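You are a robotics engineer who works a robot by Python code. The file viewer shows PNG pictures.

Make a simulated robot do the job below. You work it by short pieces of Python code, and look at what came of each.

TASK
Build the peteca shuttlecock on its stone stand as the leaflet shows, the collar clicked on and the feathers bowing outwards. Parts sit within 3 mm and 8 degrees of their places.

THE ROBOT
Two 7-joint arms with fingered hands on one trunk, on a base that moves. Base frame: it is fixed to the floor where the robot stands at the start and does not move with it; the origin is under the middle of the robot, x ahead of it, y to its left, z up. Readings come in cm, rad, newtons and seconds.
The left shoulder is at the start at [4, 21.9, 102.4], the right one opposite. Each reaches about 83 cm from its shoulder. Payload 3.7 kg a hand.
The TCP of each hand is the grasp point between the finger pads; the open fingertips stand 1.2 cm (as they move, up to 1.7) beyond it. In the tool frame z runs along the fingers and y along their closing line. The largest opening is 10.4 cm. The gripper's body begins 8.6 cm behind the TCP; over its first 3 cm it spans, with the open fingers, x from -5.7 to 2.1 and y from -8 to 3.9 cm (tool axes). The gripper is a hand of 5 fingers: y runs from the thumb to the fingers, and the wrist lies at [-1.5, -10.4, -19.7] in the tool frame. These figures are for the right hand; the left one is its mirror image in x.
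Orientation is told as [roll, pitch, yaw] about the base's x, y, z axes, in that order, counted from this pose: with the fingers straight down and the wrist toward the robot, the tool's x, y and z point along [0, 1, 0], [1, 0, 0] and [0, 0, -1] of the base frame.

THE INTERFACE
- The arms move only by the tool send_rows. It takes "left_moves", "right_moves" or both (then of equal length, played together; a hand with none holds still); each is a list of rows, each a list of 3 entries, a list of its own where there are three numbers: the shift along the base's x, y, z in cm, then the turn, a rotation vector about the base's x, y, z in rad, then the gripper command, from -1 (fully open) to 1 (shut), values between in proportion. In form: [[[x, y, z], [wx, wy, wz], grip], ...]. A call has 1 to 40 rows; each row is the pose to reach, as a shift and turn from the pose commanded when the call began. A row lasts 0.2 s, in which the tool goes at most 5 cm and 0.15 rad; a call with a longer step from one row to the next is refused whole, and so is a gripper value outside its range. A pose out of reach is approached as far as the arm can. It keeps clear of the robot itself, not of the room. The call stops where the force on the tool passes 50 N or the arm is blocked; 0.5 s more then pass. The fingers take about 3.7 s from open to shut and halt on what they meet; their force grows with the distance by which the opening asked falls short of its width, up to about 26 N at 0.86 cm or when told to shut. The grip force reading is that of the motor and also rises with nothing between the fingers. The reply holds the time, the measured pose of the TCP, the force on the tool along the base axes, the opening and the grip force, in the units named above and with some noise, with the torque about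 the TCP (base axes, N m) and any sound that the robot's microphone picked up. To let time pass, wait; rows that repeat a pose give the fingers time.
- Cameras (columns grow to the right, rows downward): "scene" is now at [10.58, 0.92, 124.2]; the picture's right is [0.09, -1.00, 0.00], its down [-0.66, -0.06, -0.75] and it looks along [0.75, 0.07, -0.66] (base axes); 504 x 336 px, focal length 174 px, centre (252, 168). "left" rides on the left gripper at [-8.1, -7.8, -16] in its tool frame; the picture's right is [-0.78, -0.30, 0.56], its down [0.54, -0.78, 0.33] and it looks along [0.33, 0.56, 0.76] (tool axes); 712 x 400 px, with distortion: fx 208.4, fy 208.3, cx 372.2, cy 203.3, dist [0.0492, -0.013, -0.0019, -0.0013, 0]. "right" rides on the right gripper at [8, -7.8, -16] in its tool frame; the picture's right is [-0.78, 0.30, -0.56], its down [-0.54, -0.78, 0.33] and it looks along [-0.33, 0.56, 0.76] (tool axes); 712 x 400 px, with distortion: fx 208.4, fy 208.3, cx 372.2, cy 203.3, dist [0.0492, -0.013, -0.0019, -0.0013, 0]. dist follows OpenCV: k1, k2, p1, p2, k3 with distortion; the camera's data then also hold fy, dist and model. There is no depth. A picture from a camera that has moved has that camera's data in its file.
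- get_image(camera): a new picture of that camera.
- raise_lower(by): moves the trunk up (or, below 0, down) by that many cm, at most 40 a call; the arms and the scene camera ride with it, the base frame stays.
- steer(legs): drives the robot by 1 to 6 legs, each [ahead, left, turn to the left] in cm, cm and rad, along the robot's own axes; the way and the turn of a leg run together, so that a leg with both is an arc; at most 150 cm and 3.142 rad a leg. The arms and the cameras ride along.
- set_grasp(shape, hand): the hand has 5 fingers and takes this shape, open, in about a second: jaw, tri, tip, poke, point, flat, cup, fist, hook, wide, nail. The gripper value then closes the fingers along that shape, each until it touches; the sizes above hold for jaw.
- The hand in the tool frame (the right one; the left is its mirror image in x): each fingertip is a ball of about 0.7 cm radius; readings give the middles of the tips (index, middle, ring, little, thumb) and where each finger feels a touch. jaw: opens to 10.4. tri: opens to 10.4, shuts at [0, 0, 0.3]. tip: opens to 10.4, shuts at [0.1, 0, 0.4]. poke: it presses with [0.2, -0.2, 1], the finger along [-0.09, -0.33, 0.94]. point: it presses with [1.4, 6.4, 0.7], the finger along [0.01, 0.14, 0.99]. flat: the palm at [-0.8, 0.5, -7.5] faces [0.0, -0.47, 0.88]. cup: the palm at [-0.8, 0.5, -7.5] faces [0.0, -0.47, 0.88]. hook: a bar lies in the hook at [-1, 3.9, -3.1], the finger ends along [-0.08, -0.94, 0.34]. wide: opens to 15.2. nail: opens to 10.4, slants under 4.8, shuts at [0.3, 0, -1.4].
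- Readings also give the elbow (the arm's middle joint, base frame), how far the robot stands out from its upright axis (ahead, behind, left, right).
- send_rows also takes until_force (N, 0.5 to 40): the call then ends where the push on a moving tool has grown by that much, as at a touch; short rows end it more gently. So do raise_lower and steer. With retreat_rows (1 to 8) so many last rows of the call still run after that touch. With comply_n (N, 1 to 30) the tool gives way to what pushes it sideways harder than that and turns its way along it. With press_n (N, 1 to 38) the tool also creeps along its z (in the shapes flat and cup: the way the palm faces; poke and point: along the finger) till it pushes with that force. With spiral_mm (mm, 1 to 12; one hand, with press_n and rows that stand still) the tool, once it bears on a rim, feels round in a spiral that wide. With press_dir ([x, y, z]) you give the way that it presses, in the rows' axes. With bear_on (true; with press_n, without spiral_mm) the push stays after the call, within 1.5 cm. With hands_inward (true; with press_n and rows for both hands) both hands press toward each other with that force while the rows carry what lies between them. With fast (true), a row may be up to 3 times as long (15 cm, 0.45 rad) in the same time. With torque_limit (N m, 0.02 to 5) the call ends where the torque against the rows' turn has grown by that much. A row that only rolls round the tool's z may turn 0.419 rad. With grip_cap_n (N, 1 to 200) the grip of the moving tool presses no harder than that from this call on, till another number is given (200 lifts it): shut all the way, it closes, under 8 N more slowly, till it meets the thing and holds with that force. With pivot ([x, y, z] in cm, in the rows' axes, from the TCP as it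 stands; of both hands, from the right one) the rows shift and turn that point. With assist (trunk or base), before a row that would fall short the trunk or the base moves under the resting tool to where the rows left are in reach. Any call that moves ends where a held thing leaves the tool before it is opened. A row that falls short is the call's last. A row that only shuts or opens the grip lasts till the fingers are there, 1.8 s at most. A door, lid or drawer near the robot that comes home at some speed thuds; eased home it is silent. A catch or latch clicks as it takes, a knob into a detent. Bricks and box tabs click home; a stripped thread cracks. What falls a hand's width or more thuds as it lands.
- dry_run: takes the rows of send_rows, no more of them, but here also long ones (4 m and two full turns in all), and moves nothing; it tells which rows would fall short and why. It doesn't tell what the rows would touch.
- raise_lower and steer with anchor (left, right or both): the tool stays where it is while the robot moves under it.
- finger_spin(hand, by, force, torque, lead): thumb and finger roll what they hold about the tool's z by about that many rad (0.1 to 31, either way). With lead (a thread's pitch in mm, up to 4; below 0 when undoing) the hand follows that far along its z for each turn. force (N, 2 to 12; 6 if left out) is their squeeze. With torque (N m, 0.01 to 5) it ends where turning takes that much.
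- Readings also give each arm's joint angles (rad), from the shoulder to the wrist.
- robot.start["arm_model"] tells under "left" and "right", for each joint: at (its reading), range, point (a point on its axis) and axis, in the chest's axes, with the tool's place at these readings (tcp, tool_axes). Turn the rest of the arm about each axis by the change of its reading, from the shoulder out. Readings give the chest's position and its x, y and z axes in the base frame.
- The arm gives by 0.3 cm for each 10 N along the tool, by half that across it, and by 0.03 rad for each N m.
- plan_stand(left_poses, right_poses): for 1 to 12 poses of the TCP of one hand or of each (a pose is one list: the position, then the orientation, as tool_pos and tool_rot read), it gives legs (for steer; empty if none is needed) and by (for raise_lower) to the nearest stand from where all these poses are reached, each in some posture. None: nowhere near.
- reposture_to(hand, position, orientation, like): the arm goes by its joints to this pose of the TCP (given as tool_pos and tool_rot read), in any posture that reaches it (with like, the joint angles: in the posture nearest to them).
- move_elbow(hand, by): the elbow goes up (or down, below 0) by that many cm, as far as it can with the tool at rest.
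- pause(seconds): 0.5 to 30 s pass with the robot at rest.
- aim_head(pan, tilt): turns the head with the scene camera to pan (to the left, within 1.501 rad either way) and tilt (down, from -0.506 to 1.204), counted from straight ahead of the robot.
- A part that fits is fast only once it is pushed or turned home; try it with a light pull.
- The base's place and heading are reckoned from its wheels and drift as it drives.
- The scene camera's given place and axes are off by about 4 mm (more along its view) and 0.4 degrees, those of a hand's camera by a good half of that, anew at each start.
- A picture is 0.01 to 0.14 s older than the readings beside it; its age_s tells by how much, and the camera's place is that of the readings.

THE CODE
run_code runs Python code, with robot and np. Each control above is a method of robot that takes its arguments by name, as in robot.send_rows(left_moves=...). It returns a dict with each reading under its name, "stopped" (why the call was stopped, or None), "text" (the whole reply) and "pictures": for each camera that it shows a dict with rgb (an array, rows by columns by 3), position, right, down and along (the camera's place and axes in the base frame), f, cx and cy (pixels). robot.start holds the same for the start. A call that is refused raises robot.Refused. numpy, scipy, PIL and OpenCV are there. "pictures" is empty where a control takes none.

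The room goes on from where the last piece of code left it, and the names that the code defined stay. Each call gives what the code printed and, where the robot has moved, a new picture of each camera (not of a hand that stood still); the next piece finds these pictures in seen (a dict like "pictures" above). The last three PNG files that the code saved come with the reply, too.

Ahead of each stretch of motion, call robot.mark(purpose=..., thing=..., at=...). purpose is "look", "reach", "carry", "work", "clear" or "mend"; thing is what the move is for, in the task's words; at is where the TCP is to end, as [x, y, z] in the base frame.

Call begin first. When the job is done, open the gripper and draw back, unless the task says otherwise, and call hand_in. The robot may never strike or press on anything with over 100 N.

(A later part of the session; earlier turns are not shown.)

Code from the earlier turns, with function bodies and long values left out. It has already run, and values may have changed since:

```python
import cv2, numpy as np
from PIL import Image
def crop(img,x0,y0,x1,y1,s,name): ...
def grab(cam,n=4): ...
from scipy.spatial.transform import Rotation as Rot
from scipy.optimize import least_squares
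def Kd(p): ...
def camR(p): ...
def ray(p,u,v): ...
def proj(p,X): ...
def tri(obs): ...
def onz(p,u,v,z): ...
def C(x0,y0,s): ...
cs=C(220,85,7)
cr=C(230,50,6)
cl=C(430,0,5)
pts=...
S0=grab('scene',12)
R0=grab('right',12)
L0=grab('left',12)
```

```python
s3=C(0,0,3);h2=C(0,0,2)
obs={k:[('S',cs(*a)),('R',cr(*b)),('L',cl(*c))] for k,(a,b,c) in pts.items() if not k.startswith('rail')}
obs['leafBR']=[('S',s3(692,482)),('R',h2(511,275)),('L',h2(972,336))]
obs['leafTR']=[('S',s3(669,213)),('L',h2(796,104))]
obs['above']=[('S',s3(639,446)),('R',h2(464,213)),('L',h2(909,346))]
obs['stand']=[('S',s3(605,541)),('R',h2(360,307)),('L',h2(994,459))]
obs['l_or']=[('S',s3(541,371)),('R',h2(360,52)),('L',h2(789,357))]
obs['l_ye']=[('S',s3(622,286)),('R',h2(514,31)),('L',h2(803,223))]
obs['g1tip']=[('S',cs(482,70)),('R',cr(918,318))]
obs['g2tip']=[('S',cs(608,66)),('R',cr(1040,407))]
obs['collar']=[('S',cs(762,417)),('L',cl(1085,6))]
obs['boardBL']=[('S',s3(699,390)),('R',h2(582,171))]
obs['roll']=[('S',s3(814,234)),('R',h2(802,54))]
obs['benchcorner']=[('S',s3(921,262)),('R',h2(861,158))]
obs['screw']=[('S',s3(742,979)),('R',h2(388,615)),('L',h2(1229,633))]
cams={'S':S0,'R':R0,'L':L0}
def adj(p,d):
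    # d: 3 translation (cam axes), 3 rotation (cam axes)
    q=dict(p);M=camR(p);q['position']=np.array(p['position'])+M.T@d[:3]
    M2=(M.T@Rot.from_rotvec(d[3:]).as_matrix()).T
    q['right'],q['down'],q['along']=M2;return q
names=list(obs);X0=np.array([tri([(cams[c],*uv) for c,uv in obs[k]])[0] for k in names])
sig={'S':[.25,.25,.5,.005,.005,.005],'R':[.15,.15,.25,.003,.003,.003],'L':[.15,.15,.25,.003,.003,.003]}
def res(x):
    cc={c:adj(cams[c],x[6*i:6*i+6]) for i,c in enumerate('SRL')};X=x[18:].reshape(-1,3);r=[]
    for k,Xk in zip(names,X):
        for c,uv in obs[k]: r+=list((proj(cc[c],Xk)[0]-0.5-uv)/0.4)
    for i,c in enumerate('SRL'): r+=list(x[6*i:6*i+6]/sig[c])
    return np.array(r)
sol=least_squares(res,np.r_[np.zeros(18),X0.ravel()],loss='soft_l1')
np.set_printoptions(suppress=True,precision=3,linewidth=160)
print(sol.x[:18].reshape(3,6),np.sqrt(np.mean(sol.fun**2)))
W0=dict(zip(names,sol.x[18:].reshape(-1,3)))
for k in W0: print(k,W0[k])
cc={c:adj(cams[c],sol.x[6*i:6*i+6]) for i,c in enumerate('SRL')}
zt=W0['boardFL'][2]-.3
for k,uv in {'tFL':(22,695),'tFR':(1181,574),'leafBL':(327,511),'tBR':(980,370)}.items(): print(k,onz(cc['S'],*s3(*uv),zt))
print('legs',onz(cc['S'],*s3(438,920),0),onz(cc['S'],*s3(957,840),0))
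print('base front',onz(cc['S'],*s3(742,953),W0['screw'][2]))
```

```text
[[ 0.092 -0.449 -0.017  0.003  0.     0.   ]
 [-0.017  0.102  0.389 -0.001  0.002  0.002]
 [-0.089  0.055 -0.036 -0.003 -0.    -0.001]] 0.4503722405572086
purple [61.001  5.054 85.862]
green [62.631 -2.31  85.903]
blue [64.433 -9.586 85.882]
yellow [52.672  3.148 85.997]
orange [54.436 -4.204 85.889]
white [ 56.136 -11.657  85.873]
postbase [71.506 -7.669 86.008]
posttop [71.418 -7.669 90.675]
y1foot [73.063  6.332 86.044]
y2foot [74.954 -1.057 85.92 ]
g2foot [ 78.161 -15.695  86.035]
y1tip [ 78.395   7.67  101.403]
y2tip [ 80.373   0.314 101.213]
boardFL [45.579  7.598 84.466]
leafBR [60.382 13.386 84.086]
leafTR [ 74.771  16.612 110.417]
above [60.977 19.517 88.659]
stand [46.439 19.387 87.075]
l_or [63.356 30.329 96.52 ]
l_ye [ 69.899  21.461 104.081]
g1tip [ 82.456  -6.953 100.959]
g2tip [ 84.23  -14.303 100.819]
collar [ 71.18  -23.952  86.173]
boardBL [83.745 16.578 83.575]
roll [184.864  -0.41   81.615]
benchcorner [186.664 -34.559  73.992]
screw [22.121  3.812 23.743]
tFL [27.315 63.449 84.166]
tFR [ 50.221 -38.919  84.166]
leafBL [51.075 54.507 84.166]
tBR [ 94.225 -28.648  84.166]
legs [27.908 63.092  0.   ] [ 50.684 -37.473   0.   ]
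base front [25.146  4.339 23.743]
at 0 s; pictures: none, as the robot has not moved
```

```python
for z in (0,12,24):
    print(z,[onz(cc['R'],*h2(*uv),z)[:2].round(1) for uv in [(330,596),(392,593),(440,607),(482,645),(496,700)]])
AM=robot.start['arm_model']
def fk(hand,q,allp=False):
    m=AM[hand];R=np.eye(3);t=np.zeros(3);ps=[]
    for i in range(7):
        a=np.array(m['axis'][i]);a=a/np.linalg.norm(a);p=np.array(m['point'][i])
        ps.append(R@p+t)
        Ri=Rot.from_rotvec(a*(q[i]-m['at'][i])).as_matrix()
        t=t+R@(p-Ri@p);R=R@Ri
    P=R@np.array(m['tcp'])+t;M=R@np.array(m['tool_axes']).T
    return (P,M,ps) if allp else (P,M)
RD=np.array([[0,1,0],[1,0,0],[0,0,-1.]]).T
def rpy2M(r): return Rot.from_euler('xyz',r).as_matrix()@RD
def M2rpy(M): return Rot.from_matrix(M@RD.T).as_euler('xyz')
def Rz(a): return Rot.from_rotvec([0,0,a]).as_matrix()
def Ry(a): return Rot.from_rotvec([0,a,0]).as_matrix()
def Rx(a): return Rot.from_rotvec([a,0,0]).as_matrix()
def ik(hand,P,M,q0):
    rg=np.array(AM[hand]['range']);q0=np.clip(q0,rg[:,0]+1e-3,rg[:,1]-1e-3)
    def f(q):
        p,m=fk(hand,q);return np.r_[p-P,20*Rot.from_matrix(m@M.T).as_rotvec(),0.05*(q-q0)]
    s=least_squares(f,q0,bounds=(rg[:,0],rg[:,1]));return s.x,np.linalg.norm(s.fun[:6])
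d2r=np.pi/180
TH=12.6*d2r
for k in W0: print(k,(Rz(-TH)@W0[k]).round(1))
q0=np.array([1.2,0.6,-0.8,1.2,-0.9,1.6,0])
def test(u0,v0,h):
    ch=np.array([u0,v0,h]);print('stand',ch)
    L=[('red',(68.1,-23.1,86),0,0),('red90',(68.1,-23.1,86),90,0),('yel',(52,-8.4,86),30,0),('white',(52,-23.6,86),30,0),('collar',(64.2,-38.9,86),0,0),('st',(49.5,8.8,88),30,0),('sthi',(49.5,8.8,95),30,0),
       ('y1',(76.8,-9.7,97),0,19),('g2',(76.8,-32.3,97),0,19),('g2up',(76.8,-32.3,101),0,19)]
    for b in (-90,0,90,180): L.append(('pl%d'%b,(49.5+5*np.cos(b*d2r),8.8+5*np.sin(b*d2r),105),b,19))
    q=q0
    for n,p,y,t in L:
        q,e=ik('right',np.array(p)-ch,Rz(y*d2r)@Ry(t*d2r)@RD,q if n in('pl0','pl90','pl180') else q0);print(n,q.round(2),round(e,2))
test(12,1,117)
```

```text
0 [array([21. , 16.4]), array([25.,  7.]), array([25.5, -3.3]), array([ 21.2, -16.2]), array([ 12.2, -25.6])]
12 [array([21.6, 14.9]), array([25.3,  6.4]), array([25.7, -3. ]), array([ 21.7, -14.8]), array([ 13.5, -23.3])]
24 [array([22.2, 13.5]), array([25.5,  5.8]), array([25.9, -2.7]), array([ 22.3, -13.3]), array([ 14.9, -21. ])]
purple [60.6 -8.4 85.9]
green [ 60.6 -15.9  85.9]
blue [ 60.8 -23.4  85.9]
yellow [52.1 -8.4 86. ]
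orange [ 52.2 -16.   85.9]
white [ 52.2 -23.6  85.9]
postbase [ 68.1 -23.1  86. ]
posttop [ 68.  -23.1  90.7]
y1foot [72.7 -9.8 86. ]
y2foot [ 72.9 -17.4  85.9]
g2foot [ 72.9 -32.4  86. ]
y1tip [ 78.2  -9.6 101.4]
y2tip [ 78.5 -17.2 101.2]
boardFL [46.1 -2.5 84.5]
leafBR [61.8 -0.1 84.1]
leafTR [ 76.6  -0.1 110.4]
above [63.8  5.7 88.7]
stand [49.5  8.8 87.1]
l_or [68.4 15.8 96.5]
l_ye [ 72.9   5.7 104.1]
g1tip [ 79.  -24.8 101. ]
g2tip [ 79.1 -32.3 100.8]
collar [ 64.2 -38.9  86.2]
boardBL [85.3 -2.1 83.6]
roll [180.3 -40.7  81.6]
benchcorner [174.6 -74.4  74. ]
screw [22.4 -1.1 23.7]
stand [ 12   1 117]
red [ 1.32  0.89 -1.59  1.69 -2.32  0.99 -2.1 ] 0.0
red90 [ 1.2   0.65 -1.19  0.93 -1.26  1.38  1.73] 0.0
yel [ 1.04  0.83 -1.4   2.23  0.65 -1.18  0.93] 0.0
white [ 1.01  1.32 -1.37  2.2   0.94 -0.78  0.53] 0.0
collar [ 1.06  1.24 -1.3   1.67 -2.1   0.81 -2.55] 0.0
st [ 0.38 -0.11 -0.81  2.03 -0.   -1.76  0.34] 0.0
sthi [ 1.19  0.2  -1.32  2.08  0.71 -1.65  1.14] 0.0
y1 [ 1.59  0.19 -1.53  0.74 -1.76  1.35 -2.57] 0.0
g2 [ 1.61  0.54 -1.59  0.68 -1.59  1.29 -3.  ] 0.02
g2up [ 1.69  0.54 -1.61  0.67 -1.57  1.35 -3.  ] 0.18
pl-90 [ 1.75  0.09 -1.44  1.67 -1.36  2.01  0.04] 0.0
pl0 [ 1.79  0.08 -1.5   1.56 -1.67  1.63 -1.67] 0.0
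pl90 [ 1.66 -0.01 -1.35  1.59 -1.57  1.47 -3.  ] 2.77
pl180 [ 2.7  -0.4  -2.48  1.6  -2.86 -1.19 -2.52] 0.65
at 0 s; pictures: none, as the robot has not moved
```

```python
crop(R0['rgb'],20,190,400,400,4,'a.png')
crop(S0['rgb'],220,190,380,336,8,'b.png')
print(Rz(-TH)@tri([(cc['S'],*s3(783,775)),(cc['R'],*h2(497,503))])[0])
for z in (5,15,30,45): print(z,[(Rz(-TH)@onz(cc['R'],*h2(*uv),z)).round(1) for uv in [(80,463),(250,497),(430,525),(620,557)]])
```

```text
[43.008 -9.7   40.754]
5 [array([40.3, 53.4,  5. ]), array([40.1, 30.6,  5. ]), array([41. ,  0.2,  5. ]), array([ 41.7, -46.7,   5. ])]
15 [array([39.3, 48.8, 15. ]), array([39.1, 27.8, 15. ]), array([39.9, -0.2, 15. ]), array([ 40.6, -43.6,  15. ])]
30 [array([37.7, 42. , 30. ]), array([37.6, 23.6, 30. ]), array([38.3, -0.9, 30. ]), array([ 38.9, -38.8,  30. ])]
45 [array([36.2, 35.1, 45. ]), array([36.1, 19.4, 45. ]), array([36.7, -1.6, 45. ]), array([ 37.2, -34.1,  45. ])]
at 0 s; pictures: a.png, b.png
```

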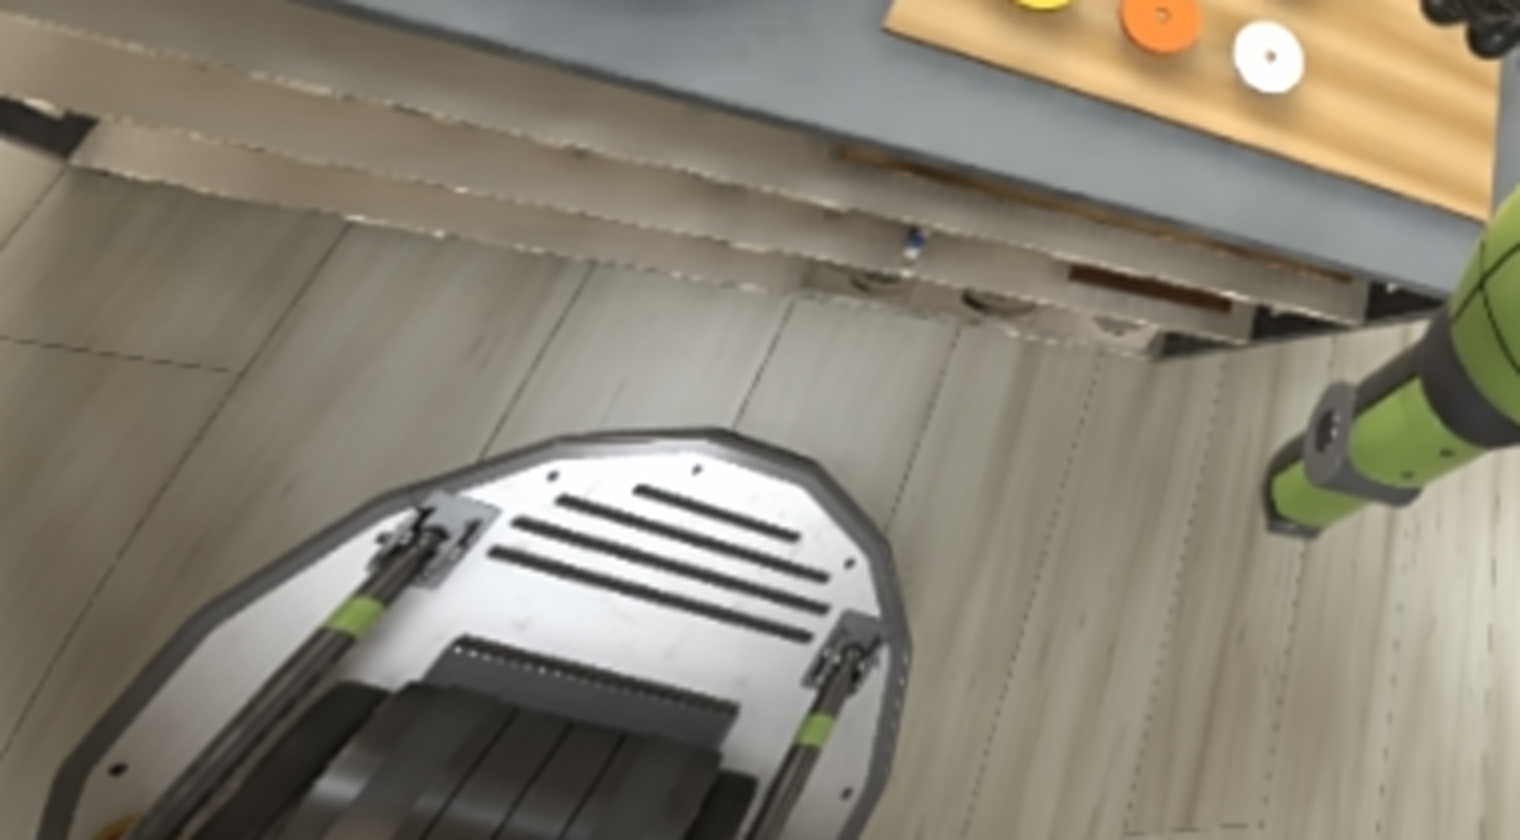

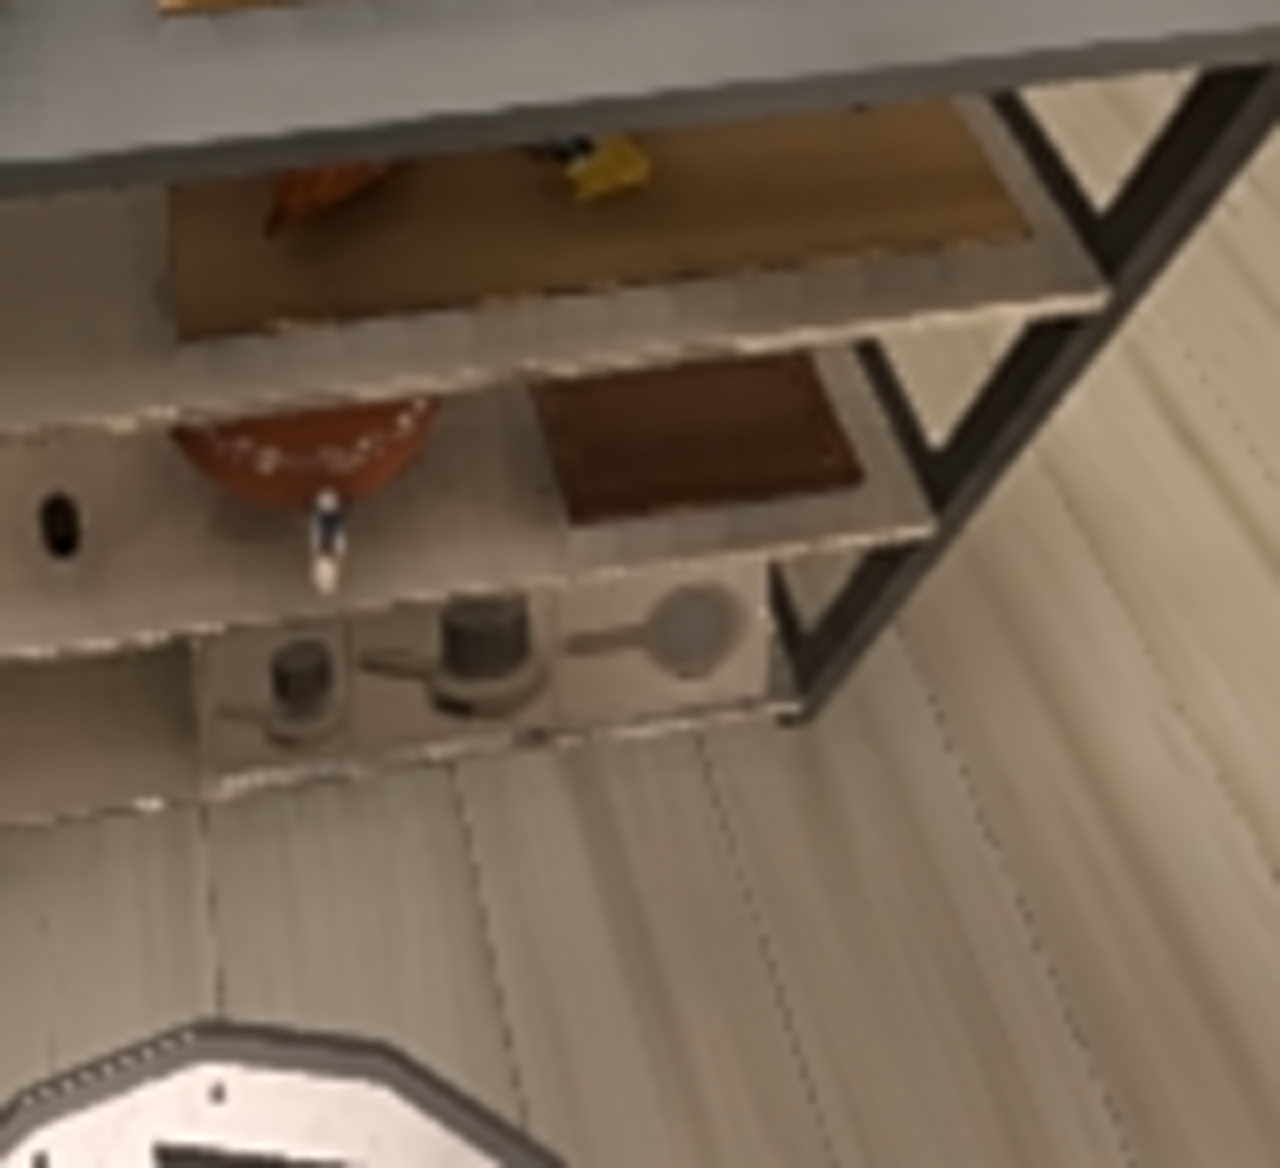

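```python
robot.mark(purpose="reach",thing="red base with its post",at=[47.0,4.0,119.0])
r=robot.steer(legs=[[11.2,2.6,0.223]])
print(r['text'])
S1=grab('scene',4);R1=grab('right',4);L1=grab('left',4)
```

```text
clock: 1.7
left_tool_pos: [46.58, 42.23, 116.2]
left_tool_rot: [-0.002, 0.004, 0.223]
left_ft_force: [0.5, 0.0, 0.3]
left_torque: [-0.01, -0.03, -0.04]
left_width: 10.36
left_grasp_force: 0.1
left_shape: jaw
left_fingertips: [[-0.61, 5.79, 0.28], [1.05, 5.93, 0.44], [2.76, 5.97, -0.08], [4.34, 5.68, -1.93], [-0.02, -5.91, 0.17]]
left_joint angles: [2.044, 0.899, -0.998, 1.607, 1.471, -2.009, 0.656]
left_elbow: [22.29, 53.17, 112.85]
right_tool_pos: [47.02, 4.22, 119.02]
right_tool_rot: [-0.001, 0.006, 0.221]
right_ft_force: [-0.2, 0.2, 0.7]
right_torque: [-0.01, 0.02, -0.04]
right_width: 10.35
right_grasp_force: 0.0
right_shape: jaw
right_fingertips: [[0.64, 5.82, 0.24], [-1.06, 5.91, 0.42], [-2.8, 5.93, 0.02], [-4.33, 5.69, -1.85], [0.06, -5.94, 0.19]]
right_joint angles: [2.323, 0.445, -1.162, 1.672, -1.414, 2.011, -1.859]
right_elbow: [42.39, -23.89, 123.17]
trunk travel left (down, up): [-26.1, 21.0]
robot x, y, heading: [10.83, 3.95, 0.215]
stands out: [51.0, 41.4, 53.5, 41.0]
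chest position: [11.01, 3.87, 102.27]
chest axes: [[0.9755, 0.2198, -0.0022], [-0.2199, 0.9755, -0.0015], [0.0018, 0.0019, 1.0]]
head pan, tilt: [0.094, 0.721]
at 2 s; pictures: scene, right, left
```

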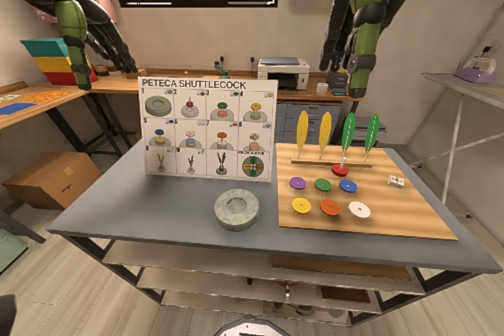

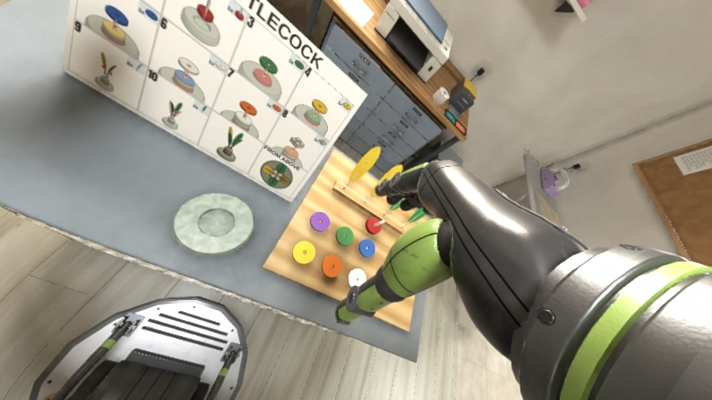

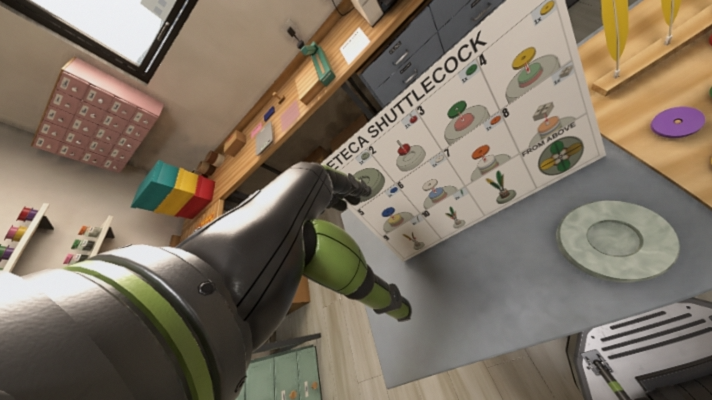

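```python
def T2B(p): return Rz(TH)@np.array(p,float)
def B2T(p): return Rz(-TH)@np.array(p,float)
def rectify(p,O,ex,ey,w,h,ppc):
    a,b=np.meshgrid((np.arange(int(w*ppc))+.5)/ppc,(np.arange(int(h*ppc))+.5)/ppc)
    X=O+a[...,None]*ex+b[...,None]*ey
    uv=proj(p,X.reshape(-1,3)).reshape(a.shape+(2,)).astype(np.float32)-0.5
    return np.clip(cv2.remap(p['rgb'].astype(np.float32),uv[...,0],uv[...,1],cv2.INTER_CUBIC),0,255).astype(np.uint8)
D0={c:sol.x[6*i:6*i+6].copy() for i,c in enumerate('SRL')}
dn=T2B([61.8-76.6,0,84.1-110.4]);dn/=np.linalg.norm(dn)
Image.fromarray(rectify(adj(R1,D0['R']),T2B([76.6,43,110.4]),T2B([0,-1,0]),dn,44,31,32)).save('a.png')
Image.fromarray(rectify(adj(L1,D0['L']),T2B([76.6,43,110.4]),T2B([0,-1,0]),dn,44,31,32)).save('b.png')
crop(S1['rgb'],270,100,420,230,8,'c.png')
```

```text
at 2 s; pictures: a.png, b.png, c.png
```

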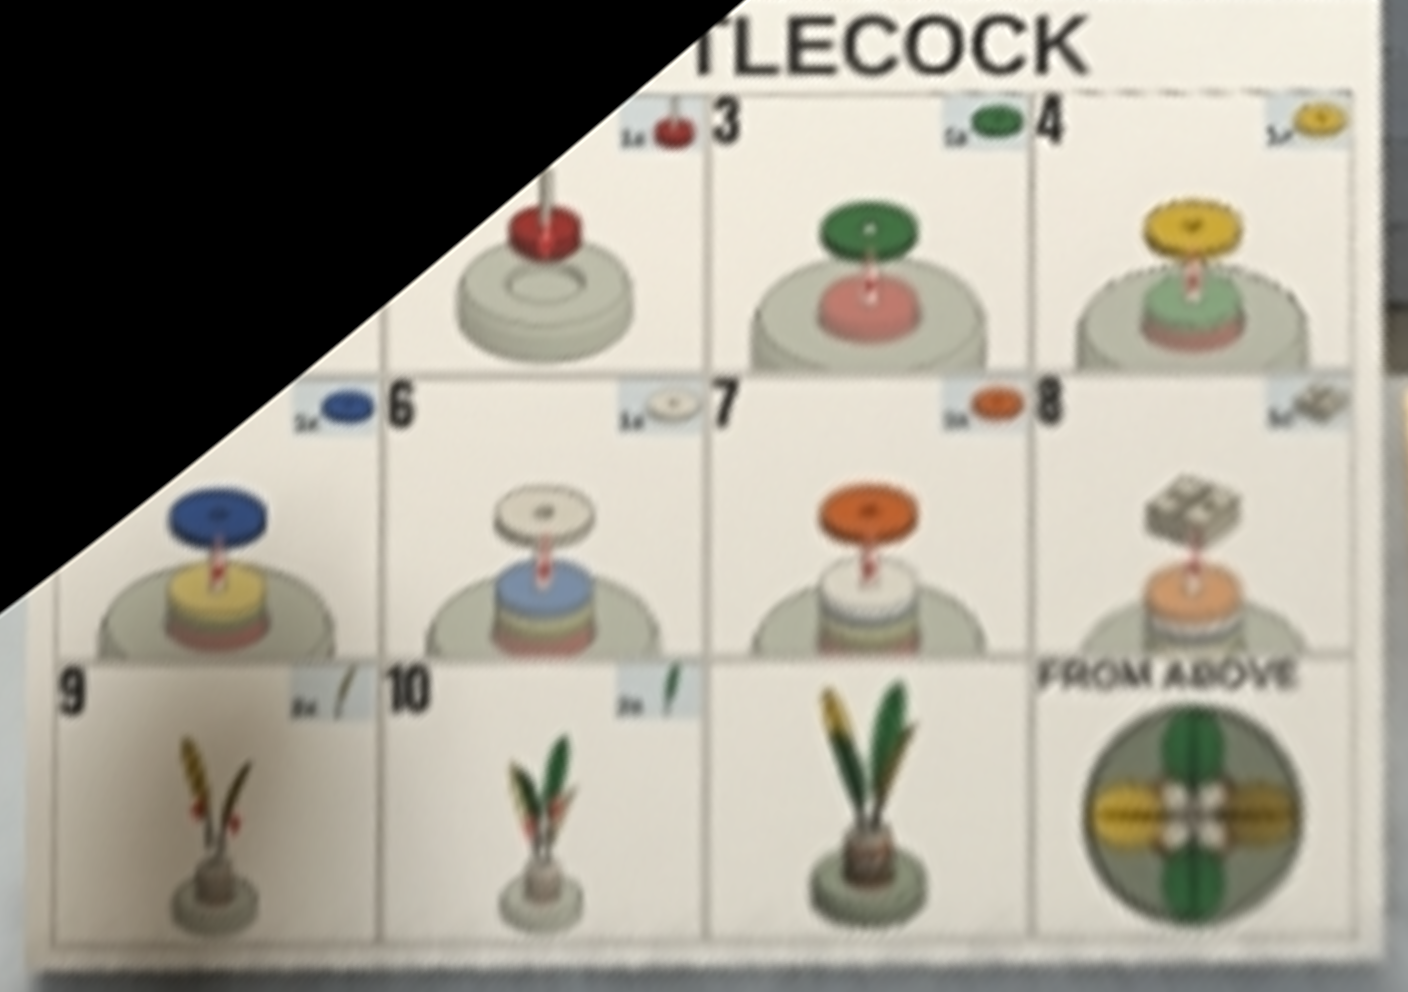

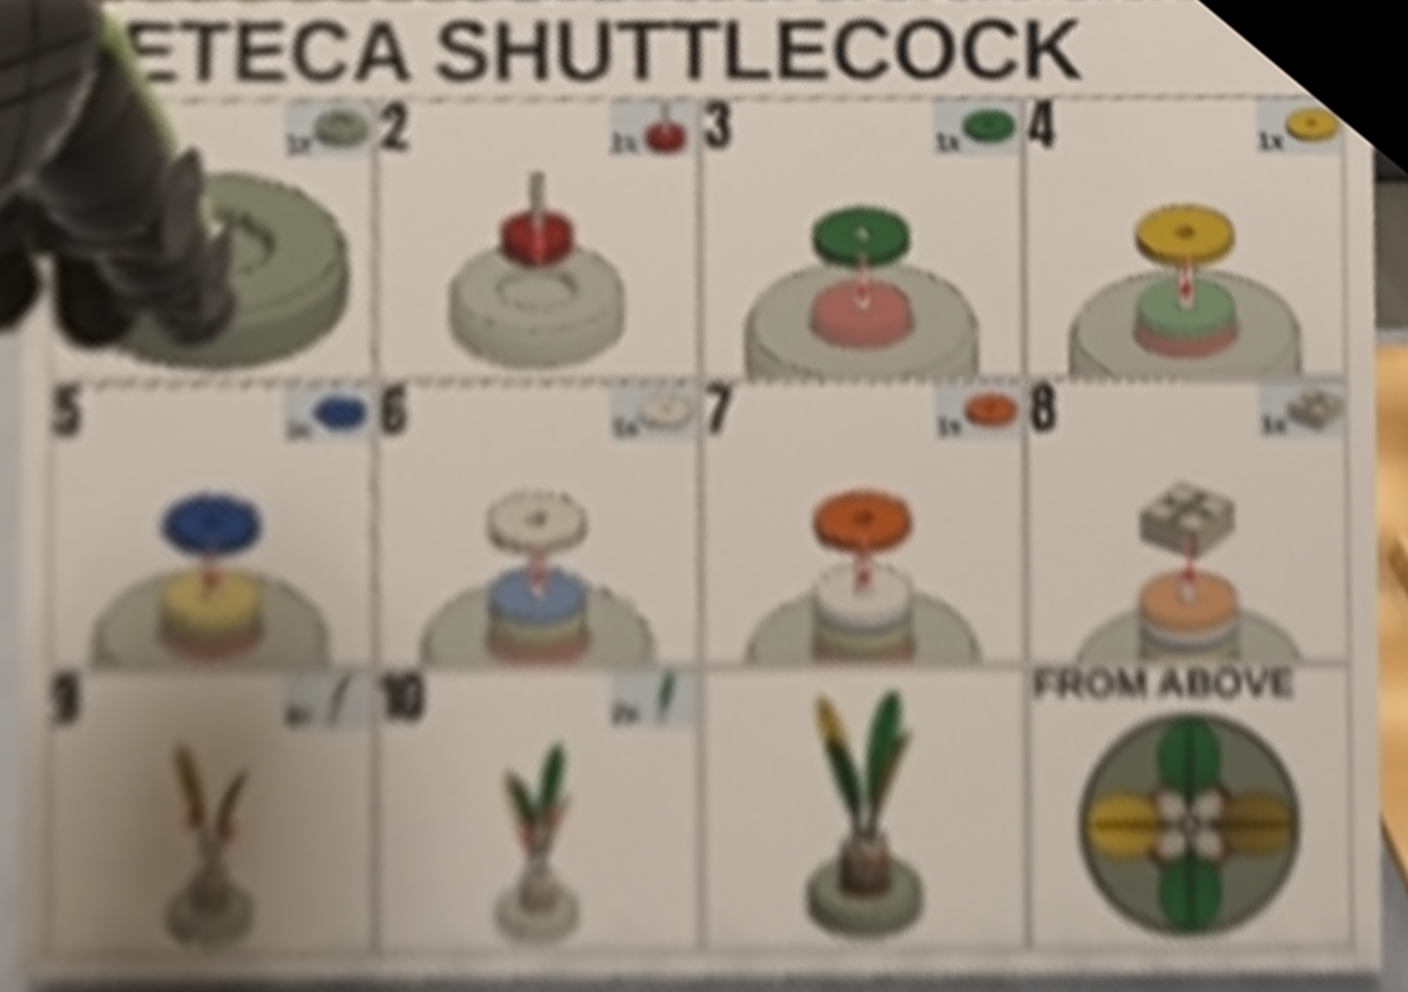

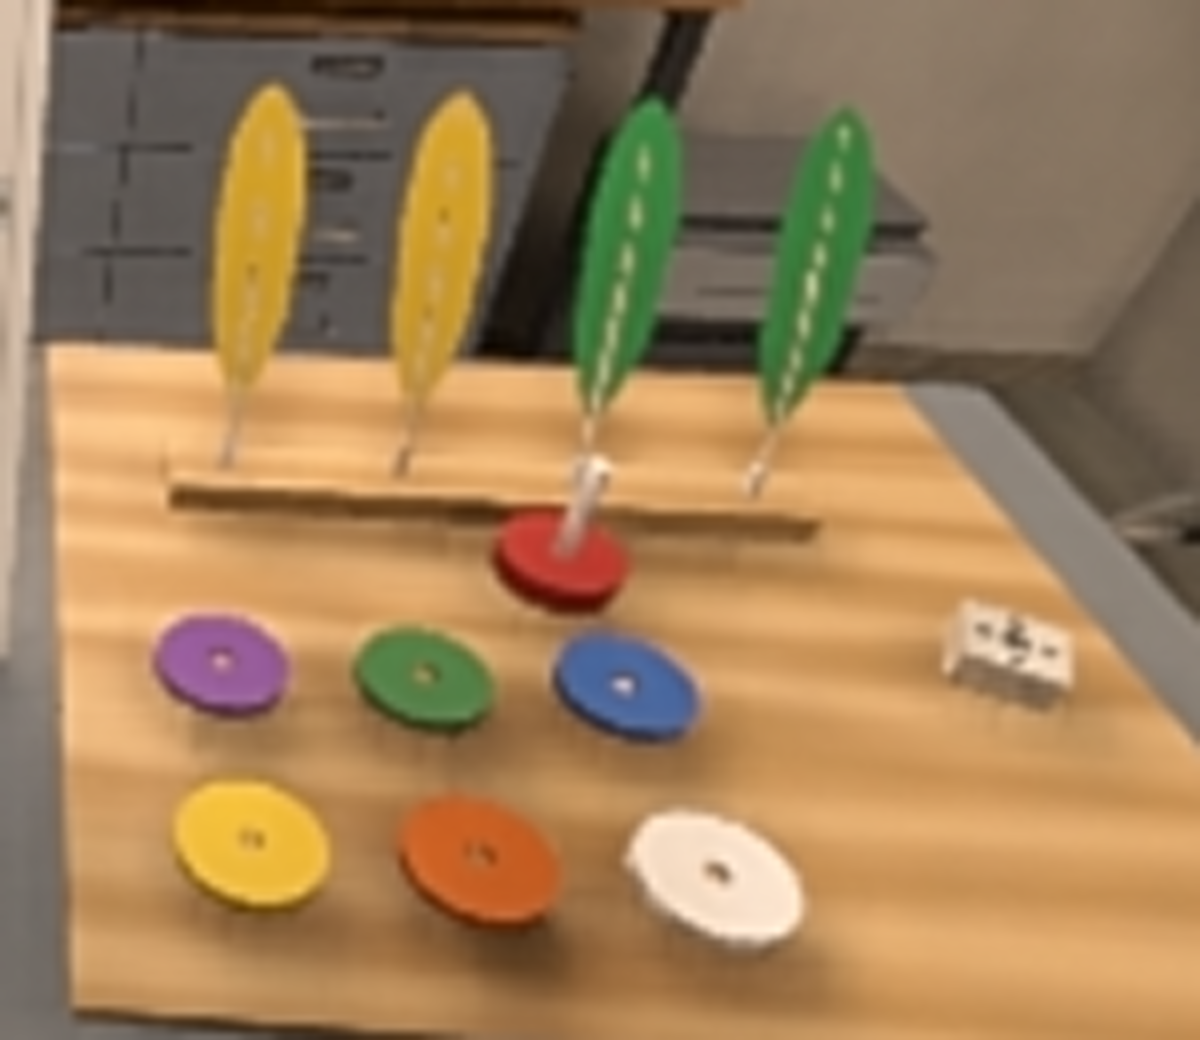

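```python
from scipy.interpolate import CubicSpline, PchipInterpolator
from scipy.spatial.transform import Slerp
ST={'r':r}
def state(n=1):
    rs=[robot.get_image(camera='scene') for i in range(n)]
    return rs
rr=robot.get_image(camera='scene');print(rr.keys());print(rr['text'])
def G(w): return float(np.clip(1-2*w/10.4,-1,1))
def lookpose(cam_pos,target,dir_tool,up_hint_tool,up_world):
    # left tool pose such that dir_tool points from the camera to the target
    a=np.array(target,float)-cam_pos;a/=np.linalg.norm(a);b=np.array(dir_tool,float);b/=np.linalg.norm(b)
    M=Rot.align_vectors([a,up_world],[b,up_hint_tool],weights=[1000,1])[0].as_matrix()
    return np.array(cam_pos)-M@np.array([-8.1,-7.8,-16]),M
ch=np.array([11.6,1.4,116.3])
qL=np.array(r['left_joint angles'])
for name,cp,dt,uh,uw in [('palmup',[45,24,99],[-.3,.2,.93],[1,0,0],[-1,0,0]),('palmup45',[43,24,99],[-.3,.2,.93],[1,0,0],[-1,0,-1]),('camtop',[40,26,100],[-.1,.6,.8],[1,0,0],[0,0,-1])]:
    P,M=lookpose(np.array(cp,float),[49.5,8.8,91.5],dt,uh,np.array(uw)/np.linalg.norm(uw))
    print(name,'TCP',P,'wrist',P+M@[1.5,-10.4,-19.7],'\n',M)
    box=np.array([[x,y,z] for x in(-2.4,5.8) for y in(-6.8,7.4) for z in(-12.9,1.1)])@M.T+P
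    print(box.min(0),box.max(0))
    for s in (qL,np.array([.3,.5,-.5,2,0,-1,0]),np.array([.3,.5,-.5,2,0,1,0])):
        q,e=ik('left',P-ch,M,s);print(q.round(2),round(e,2),fk('left',q,True)[2][3]+ch)
```

```text
dict_keys(['stopped', 'text', 'taken', 'pictures'])
taken
palmup TCP [36.115 10.737 87.704] wrist [ 35.601  27.345 102.618] 
 [[-0.999 -0.01  -0.045]
 [ 0.041  0.244 -0.969]
 [ 0.02  -0.97  -0.244]]
[30.2    7.912 80.211] [39.157 25.282 97.558]
[ 0.95  1.3  -1.55  2.44  1.41 -0.75  2.54] 0.0 [ 24.063  53.224 110.365]
[-0.18  0.25  0.07  2.44  1.1  -2.01  2.15] 0.0 [11.855 31.348 85.886]
[ 0.14  1.14 -0.63  2.45 -1.78  1.07 -0.68] 0.0 [ 19.067  51.611 102.566]
palmup45 TCP [41.234 14.983 81.737] wrist [33.795 29.036 97.411] 
 [[-0.796  0.605 -0.003]
 [ 0.283  0.368 -0.886]
 [-0.535 -0.706 -0.464]]
[32.498 10.83  72.898] [47.659 30.772 93.804]
[ 0.53  1.31 -1.31  2.36  0.61 -0.62  2.41] 0.0 [ 21.054  53.339 107.914]
[-0.31 -0.05  0.27  2.36  0.65 -1.74  1.08] 0.0 [ 7.8   22.266 85.574]
[-0.13  1.13 -0.55  2.36 -2.36  0.82 -1.08] 0.0 [ 15.388  51.494 101.884]
camtop TCP [42.542 14.448 84.426] wrist [35.957 33.609 93.806] 
 [[-0.235  0.954 -0.187]
 [ 0.425 -0.072 -0.902]
 [-0.874 -0.292 -0.389]]
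[34.487 11.9   76.772] [52.579 29.044 93.522]
[ 0.39  1.33 -1.18  2.17  2.01 -0.11  0.39] 0.0 [ 19.752  53.585 108.04 ]
[-0.35  0.35  0.18  2.17  1.3  -1.25  0.53] 0.0 [ 7.205 34.363 87.809]
[-0.09  1.22 -0.62  2.17  1.68 -0.29  0.64] 0.0 [ 16.098  52.592 104.274]
at 2 s; pictures: none, as the robot has not moved
```

```python
CAMT={'right':(np.array([8,-7.8,-16.]),np.array([[-.78,.30,-.56],[-.54,-.78,.33],[-.33,.56,.76]])),
      'left':(np.array([-8.1,-7.8,-16.]),np.array([[-.78,-.30,.56],[.54,-.78,.33],[.33,.56,.76]]))}
def virt(hand,P,M):
    t,A=CAMT[hand];p={k:R0[k] for k in('f','fy','cx','cy','dist')};p['position']=P+M@t
    p['right'],p['down'],p['along']=(A@M.T);return p
maskL=np.zeros((400,712),np.uint8)
cv2.fillPoly(maskL,[np.array([[0,255],[180,235],[300,150],[380,170],[425,250],[425,330],[300,330],[270,400],[0,400]])],1)
rng=np.random.default_rng(0)
hull=np.array([[x,y,z] for x in(-2.4,5.8) for y,z in((-5.5,-12.9),(4.3,-7),(-5.5,-5),(-2,1.1),(2,1.1))]+[[-10,-7.8,-16],[-3,-10.4,-19.7],[6,-10.4,-19.7]])
tg=np.array([49.5,8.8,92.5]);best=[]
vis=np.array([tg,tg+[0,0,-6],tg+[3,0,-5],tg+[-3,0,-5],tg+[0,3,-5],tg+[4.5,0,11],tg+[-4.5,0,11],tg+[0,4.5,11]])
for i in range(60000):
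    el=rng.uniform(33,48)*d2r;az=rng.uniform(-10,35)*d2r;d=rng.uniform(20,26)
    cp=tg+d*np.array([-np.cos(el)*np.sin(az),np.cos(el)*np.cos(az),np.sin(el)])
    rv=rng.normal(size=3)*0.8;M=Rot.from_rotvec(rv).as_matrix()@RD
    P=cp-M@CAMT['left'][0];H=hull@M.T+P
    if H[:,2].min()<88 or H[:,1].min()<21 or H[:,0].min()<32: continue
    if (61.8+(H[:,2]-84.1)*.56-H[:,0]).min()<5: continue
    p=virt('left',P,M)
    if ((vis-cp)@p['along']).min()<5: continue
    uv=proj(p,vis)
    if uv[:,0].max()>700 or uv.min()<10 or uv[:,1].max()>390: continue
    if maskL[uv[:,1].astype(int),uv[:,0].astype(int)].any(): continue
    a=(tg-cp)/d;e1=np.cross(a,[0,0,1]);e1/=np.linalg.norm(e1);e2=np.cross(a,e1)
    J=np.array([proj(p,tg+.1*e)[0]-uv[0] for e in(e1,e2)])
    best.append((np.sqrt(abs(np.linalg.det(J))),np.linalg.norm(rv),el/d2r,az/d2r,d,P,rv,uv[0],cp,np.linalg.norm(J,axis=1)))
best.sort(key=lambda b:-b[0]+0.1*b[1]);print(len(best))
for b in best[:10]:
    M=Rot.from_rotvec(b[6]).as_matrix()@RD;q,e=ik('left',b[5]-ch,M,qL)
    print(np.round(b[:5],2),*b[5:],q.round(2),round(e,2))
```

```text
5
[ 1.76  0.69 33.11 27.95 25.96] [54.41  28.554 94.271] [-0.487 -0.485 -0.03 ] [651.07  234.262] [ 39.308  28.012 106.683] [2.232 1.428] [ 1.47  1.62 -1.99  2.3  -0.35 -0.38  2.2 ] 0.0
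[ 1.75  0.64 36.27 34.66 24.59] [51.37  27.575 92.781] [-0.476 -0.4    0.169] [631.5   234.718] [ 38.223  25.109 107.047] [2.142 1.508] [ 1.33  1.61 -1.9   2.46 -0.15 -0.67  2.13] 0.0
[ 1.73  0.52 41.46 24.18 25.47] [54.841 27.673 94.97 ] [-0.397 -0.331 -0.043] [639.565 228.768] [ 41.683  26.213 109.364] [2.137 1.472] [ 1.34  1.57 -1.68  2.32  0.45 -0.48  1.5 ] 0.0
[ 1.72  0.64 38.34 23.93 24.18] [55.714 25.657 93.763] [-0.514 -0.381 -0.059] [617.876 247.654] [ 41.806  26.136 107.503] [2.116 1.435] [ 1.09  1.51 -1.53  2.27  0.06 -0.38  1.88] 0.0
[ 1.64  0.52 47.21 26.22 24.16] [53.302 25.628 94.236] [-0.439 -0.238  0.124] [602.083 253.326] [ 42.247  23.525 110.23 ] [1.931 1.465] [ 1.26  1.51 -1.59  2.4   0.47 -0.71  1.67] 0.0
at 2 s; pictures: none, as the robot has not moved
```

```python
robot.mark(purpose="reach",thing="red base with its post",at=[71.5,-7.7,89.5])
r=robot.raise_lower(by=14,anchor="both");print(r['stopped'],r['chest position'])
r=robot.set_grasp(shape="tri",hand="right");print(r['text'])
S2=grab('scene',4);R2=grab('right',4);L2=grab('left',4)
```

```text
None [10.95, 3.94, 116.25]
clock: 5.3
left_tool_pos: [46.54, 42.09, 116.27]
left_tool_rot: [-0.002, 0.003, 0.223]
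left_ft_force: [0.1, 0.1, -0.4]
left_torque: [0.0, -0.02, 0.01]
left_width: 10.36
left_grasp_force: 0.1
left_shape: jaw
left_fingertips: [[-0.61, 5.79, 0.28], [1.05, 5.93, 0.44], [2.76, 5.97, -0.08], [4.34, 5.68, -1.93], [-0.02, -5.91, 0.17]]
left_joint angles: [1.733, 1.159, -1.033, 2.014, 1.44, -1.73, 0.792]
left_elbow: [17.17, 56.62, 119.56]
right_tool_pos: [47.12, 4.11, 118.98]
right_tool_rot: [-0.003, 0.001, 0.222]
right_ft_force: [-0.3, 0.9, -0.6]
right_torque: [0.0, 0.01, 0.0]
right_width: 10.23
right_grasp_force: 0.0
right_shape: tri
right_fingertips: [[0.78, 5.81, 0.24], [-0.89, 5.94, 0.42], [-2.61, -0.75, -4.88], [-3.74, -0.86, -5.61], [0.06, -5.94, 0.19]]
right_joint angles: [2.103, 0.564, -1.243, 2.124, -1.511, 1.848, -1.588]
right_elbow: [45.8, -26.61, 131.12]
trunk travel left (down, up): [-40.1, 7.0]
robot x, y, heading: [10.83, 3.95, 0.215]
stands out: [50.8, 34.4, 57.8, 44.1]
chest position: [10.95, 3.94, 116.25]
chest axes: [[0.9755, 0.2198, -0.0015], [-0.2198, 0.9755, -0.001], [0.0012, 0.0013, 1.0]]
head pan, tilt: [0.094, 0.721]
at 5 s; pictures: scene
```

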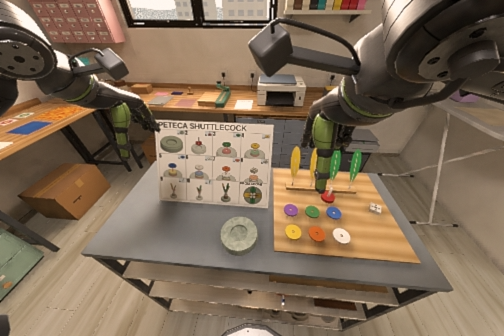

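```python
CMD={h:[np.array(r[h+'_tool_pos'],float),rpy2M(r[h+'_tool_rot']),-1.0] for h in('left','right')}
LOG=[]
def MT(yaw=0,tilt=0): return Rz(TH+yaw*d2r)@Ry(tilt*d2r)@RD
def plan(hand,wps,vmax=3.5,wmax=0.12,nmin=2,ease=True):
    """wps: list of (P_base, M or None, grip or None); a smooth path through them"""
    P0,M0,g0=CMD[hand];Ps=[P0];Ms=[M0];gs=[g0]
    for P,M,g in wps:
        Ps.append(np.array(P,float));Ms.append(Ms[-1] if M is None else M);gs.append(gs[-1] if g is None else g)
    Ps=np.array(Ps);rots=Rot.from_matrix(np.array(Ms))
    seg=[max(np.linalg.norm(Ps[i+1]-Ps[i])/vmax,(rots[i+1]*rots[i].inv()).magnitude()/wmax,1e-3) for i in range(len(wps))]
    s=np.r_[0,np.cumsum(seg)];fp=PchipInterpolator(s,Ps);fr=Slerp(s,rots)
    ss=np.linspace(0,s[-1],400);pp=fp(ss);rr=fr(ss)
    dl=np.maximum(np.maximum(np.linalg.norm(np.diff(pp,axis=0),axis=1)/vmax,(rr[1:]*rr[:-1].inv()).magnitude()/wmax),1e-9)
    Lc=np.r_[0,np.cumsum(dl)];n=max(nmin,int(np.ceil(Lc[-1]+(2.5 if ease and Lc[-1]>1 else 0))))
    w=np.minimum(1,np.minimum(np.arange(1,n+1),np.arange(n,0,-1))/3.3) if ease else np.ones(n)
    t=np.clip(np.interp(np.cumsum(w)/w.sum()*Lc[-1],Lc,ss),0,s[-1]);t[-1]=s[-1]
    return [(fp(x),fr(x).as_matrix(),float(np.interp(x,s,gs))) for x in t]
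def rows_of(hand,poses):
    P0,M0,_=CMD[hand]
    return [[[float(x) for x in P-P0],[float(x) for x in Rot.from_matrix(M@M0.T).as_rotvec()],float(g)] for P,M,g in poses]
def brief(r,hand='right'):
    P=np.array(r[hand+'_tool_pos']);M=rpy2M(r[hand+'_tool_rot'])
    print('stopped',r['stopped'],'| T',B2T(P).round(2),'err',B2T(P-CMD[hand][0]).round(2),B2T(Rot.from_matrix(M@CMD[hand][1].T).as_rotvec()).round(3),'F',B2T(r[hand+'_ft_force']).round(1),'w',r[hand+'_width'],'gf',r[hand+'_grasp_force'],'q',r[hand+'_joint angles'])
    known=('clock','left_','right_tool','right_ft','right_torque','right_width','right_grasp_f','right_shape','right_joint','right_elbow','trunk','robot x','stands','chest axes','head')
    for l in r['text'].split('\n'):
        if not l.startswith(known): print('   ',l)
def send(hand,poses,quiet=False,**kw):
    global r
    r=robot.send_rows(**{hand+'_moves':rows_of(hand,poses)},**kw);LOG.append(r)
    CMD[hand]=[np.array(poses[-1][0]),poses[-1][1],poses[-1][2]]
    if not quiet or r['stopped']: brief(r,hand)
    if r['stopped'] or 'press_n' in kw or 'comply_n' in kw:
        CMD[hand][0]=np.array(r[hand+'_tool_pos'],float)
        if 'comply_n' in kw or Rot.from_matrix(rpy2M(r[hand+'_tool_rot'])@CMD[hand][1].T).magnitude()>0.02: CMD[hand][1]=rpy2M(r[hand+'_tool_rot'])
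    return r
def dry(hand,poses): 
    t=robot.dry_run(**{hand+'_moves':rows_of(hand,poses)})['text'];print(len(poses),'rows:',t);return t
pl=plan('right',[(T2B([62,-20.5,102]),MT(0),G(4.5)),(T2B([67.8,-23.1,94.5]),MT(0),G(3.5))])
t=dry('right',pl)
```

```text
14 rows: every row is in reach
right fingertips at the last pose, as now bent (base frame): [[76.4, -5.9, 94.4], [76.9, -7.5, 94.2], [70.8, -10.5, 99.6], [70.9, -11.7, 100.2], [65.2, -9.2, 94.5]]
at 5 s; pictures: scene
```

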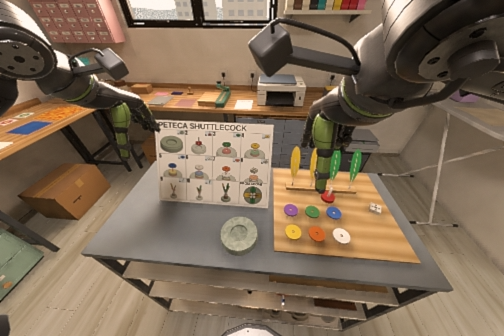

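```python
c8=C(270,100,8)
for k,uv in {'blue':(624,684),'yellow':(252,838),'white':(718,872),'posttop':(594,468)}.items():
    u,v=c8(*uv);print(k,B2T(onz(adj(S1,D0['S']),u+.5,v+.5,W0[k][2])-W0[k]))
robot.mark(purpose="reach",thing="red base with its post",at=[float(x) for x in pl[-1][0]])
send('right',pl)
R3=grab('right',4);S3=grab('scene',4);r3=r
Image.fromarray(cv2.resize(R3['rgb'].astype(np.uint8),None,fx=2,fy=2,interpolation=cv2.INTER_CUBIC)).save('a.png')
crop(R3['rgb'],200,110,420,290,6,'b.png')
```

```text
blue [0.194 0.13  0.   ]
yellow [ 0.253 -0.024  0.   ]
white [ 0.277 -0.076  0.   ]
posttop [-0.007  0.452  0.   ]
stopped None | T [ 67.7  -23.2   94.48] err [-0.1  -0.1  -0.02] [-0.001  0.003  0.002] F [-0.1  0.5  0.8] w 3.56 gf 0.1 q [1.592, 0.935, -1.656, 1.763, -2.094, 1.091, -2.168]
    right_fingertips: [[0.88, 2.58, 0.35], [-0.77, 2.36, 0.44], [-2.46, -0.79, -5.58], [-3.59, -0.79, -6.25], [-0.01, -2.58, 0.36]]
    right joints allow a turn about the tool's z of: [2.618, -0.524]
    chest position: [11.01, 3.84, 116.26]
at 9 s; pictures: scene, right, a.png, b.png
```

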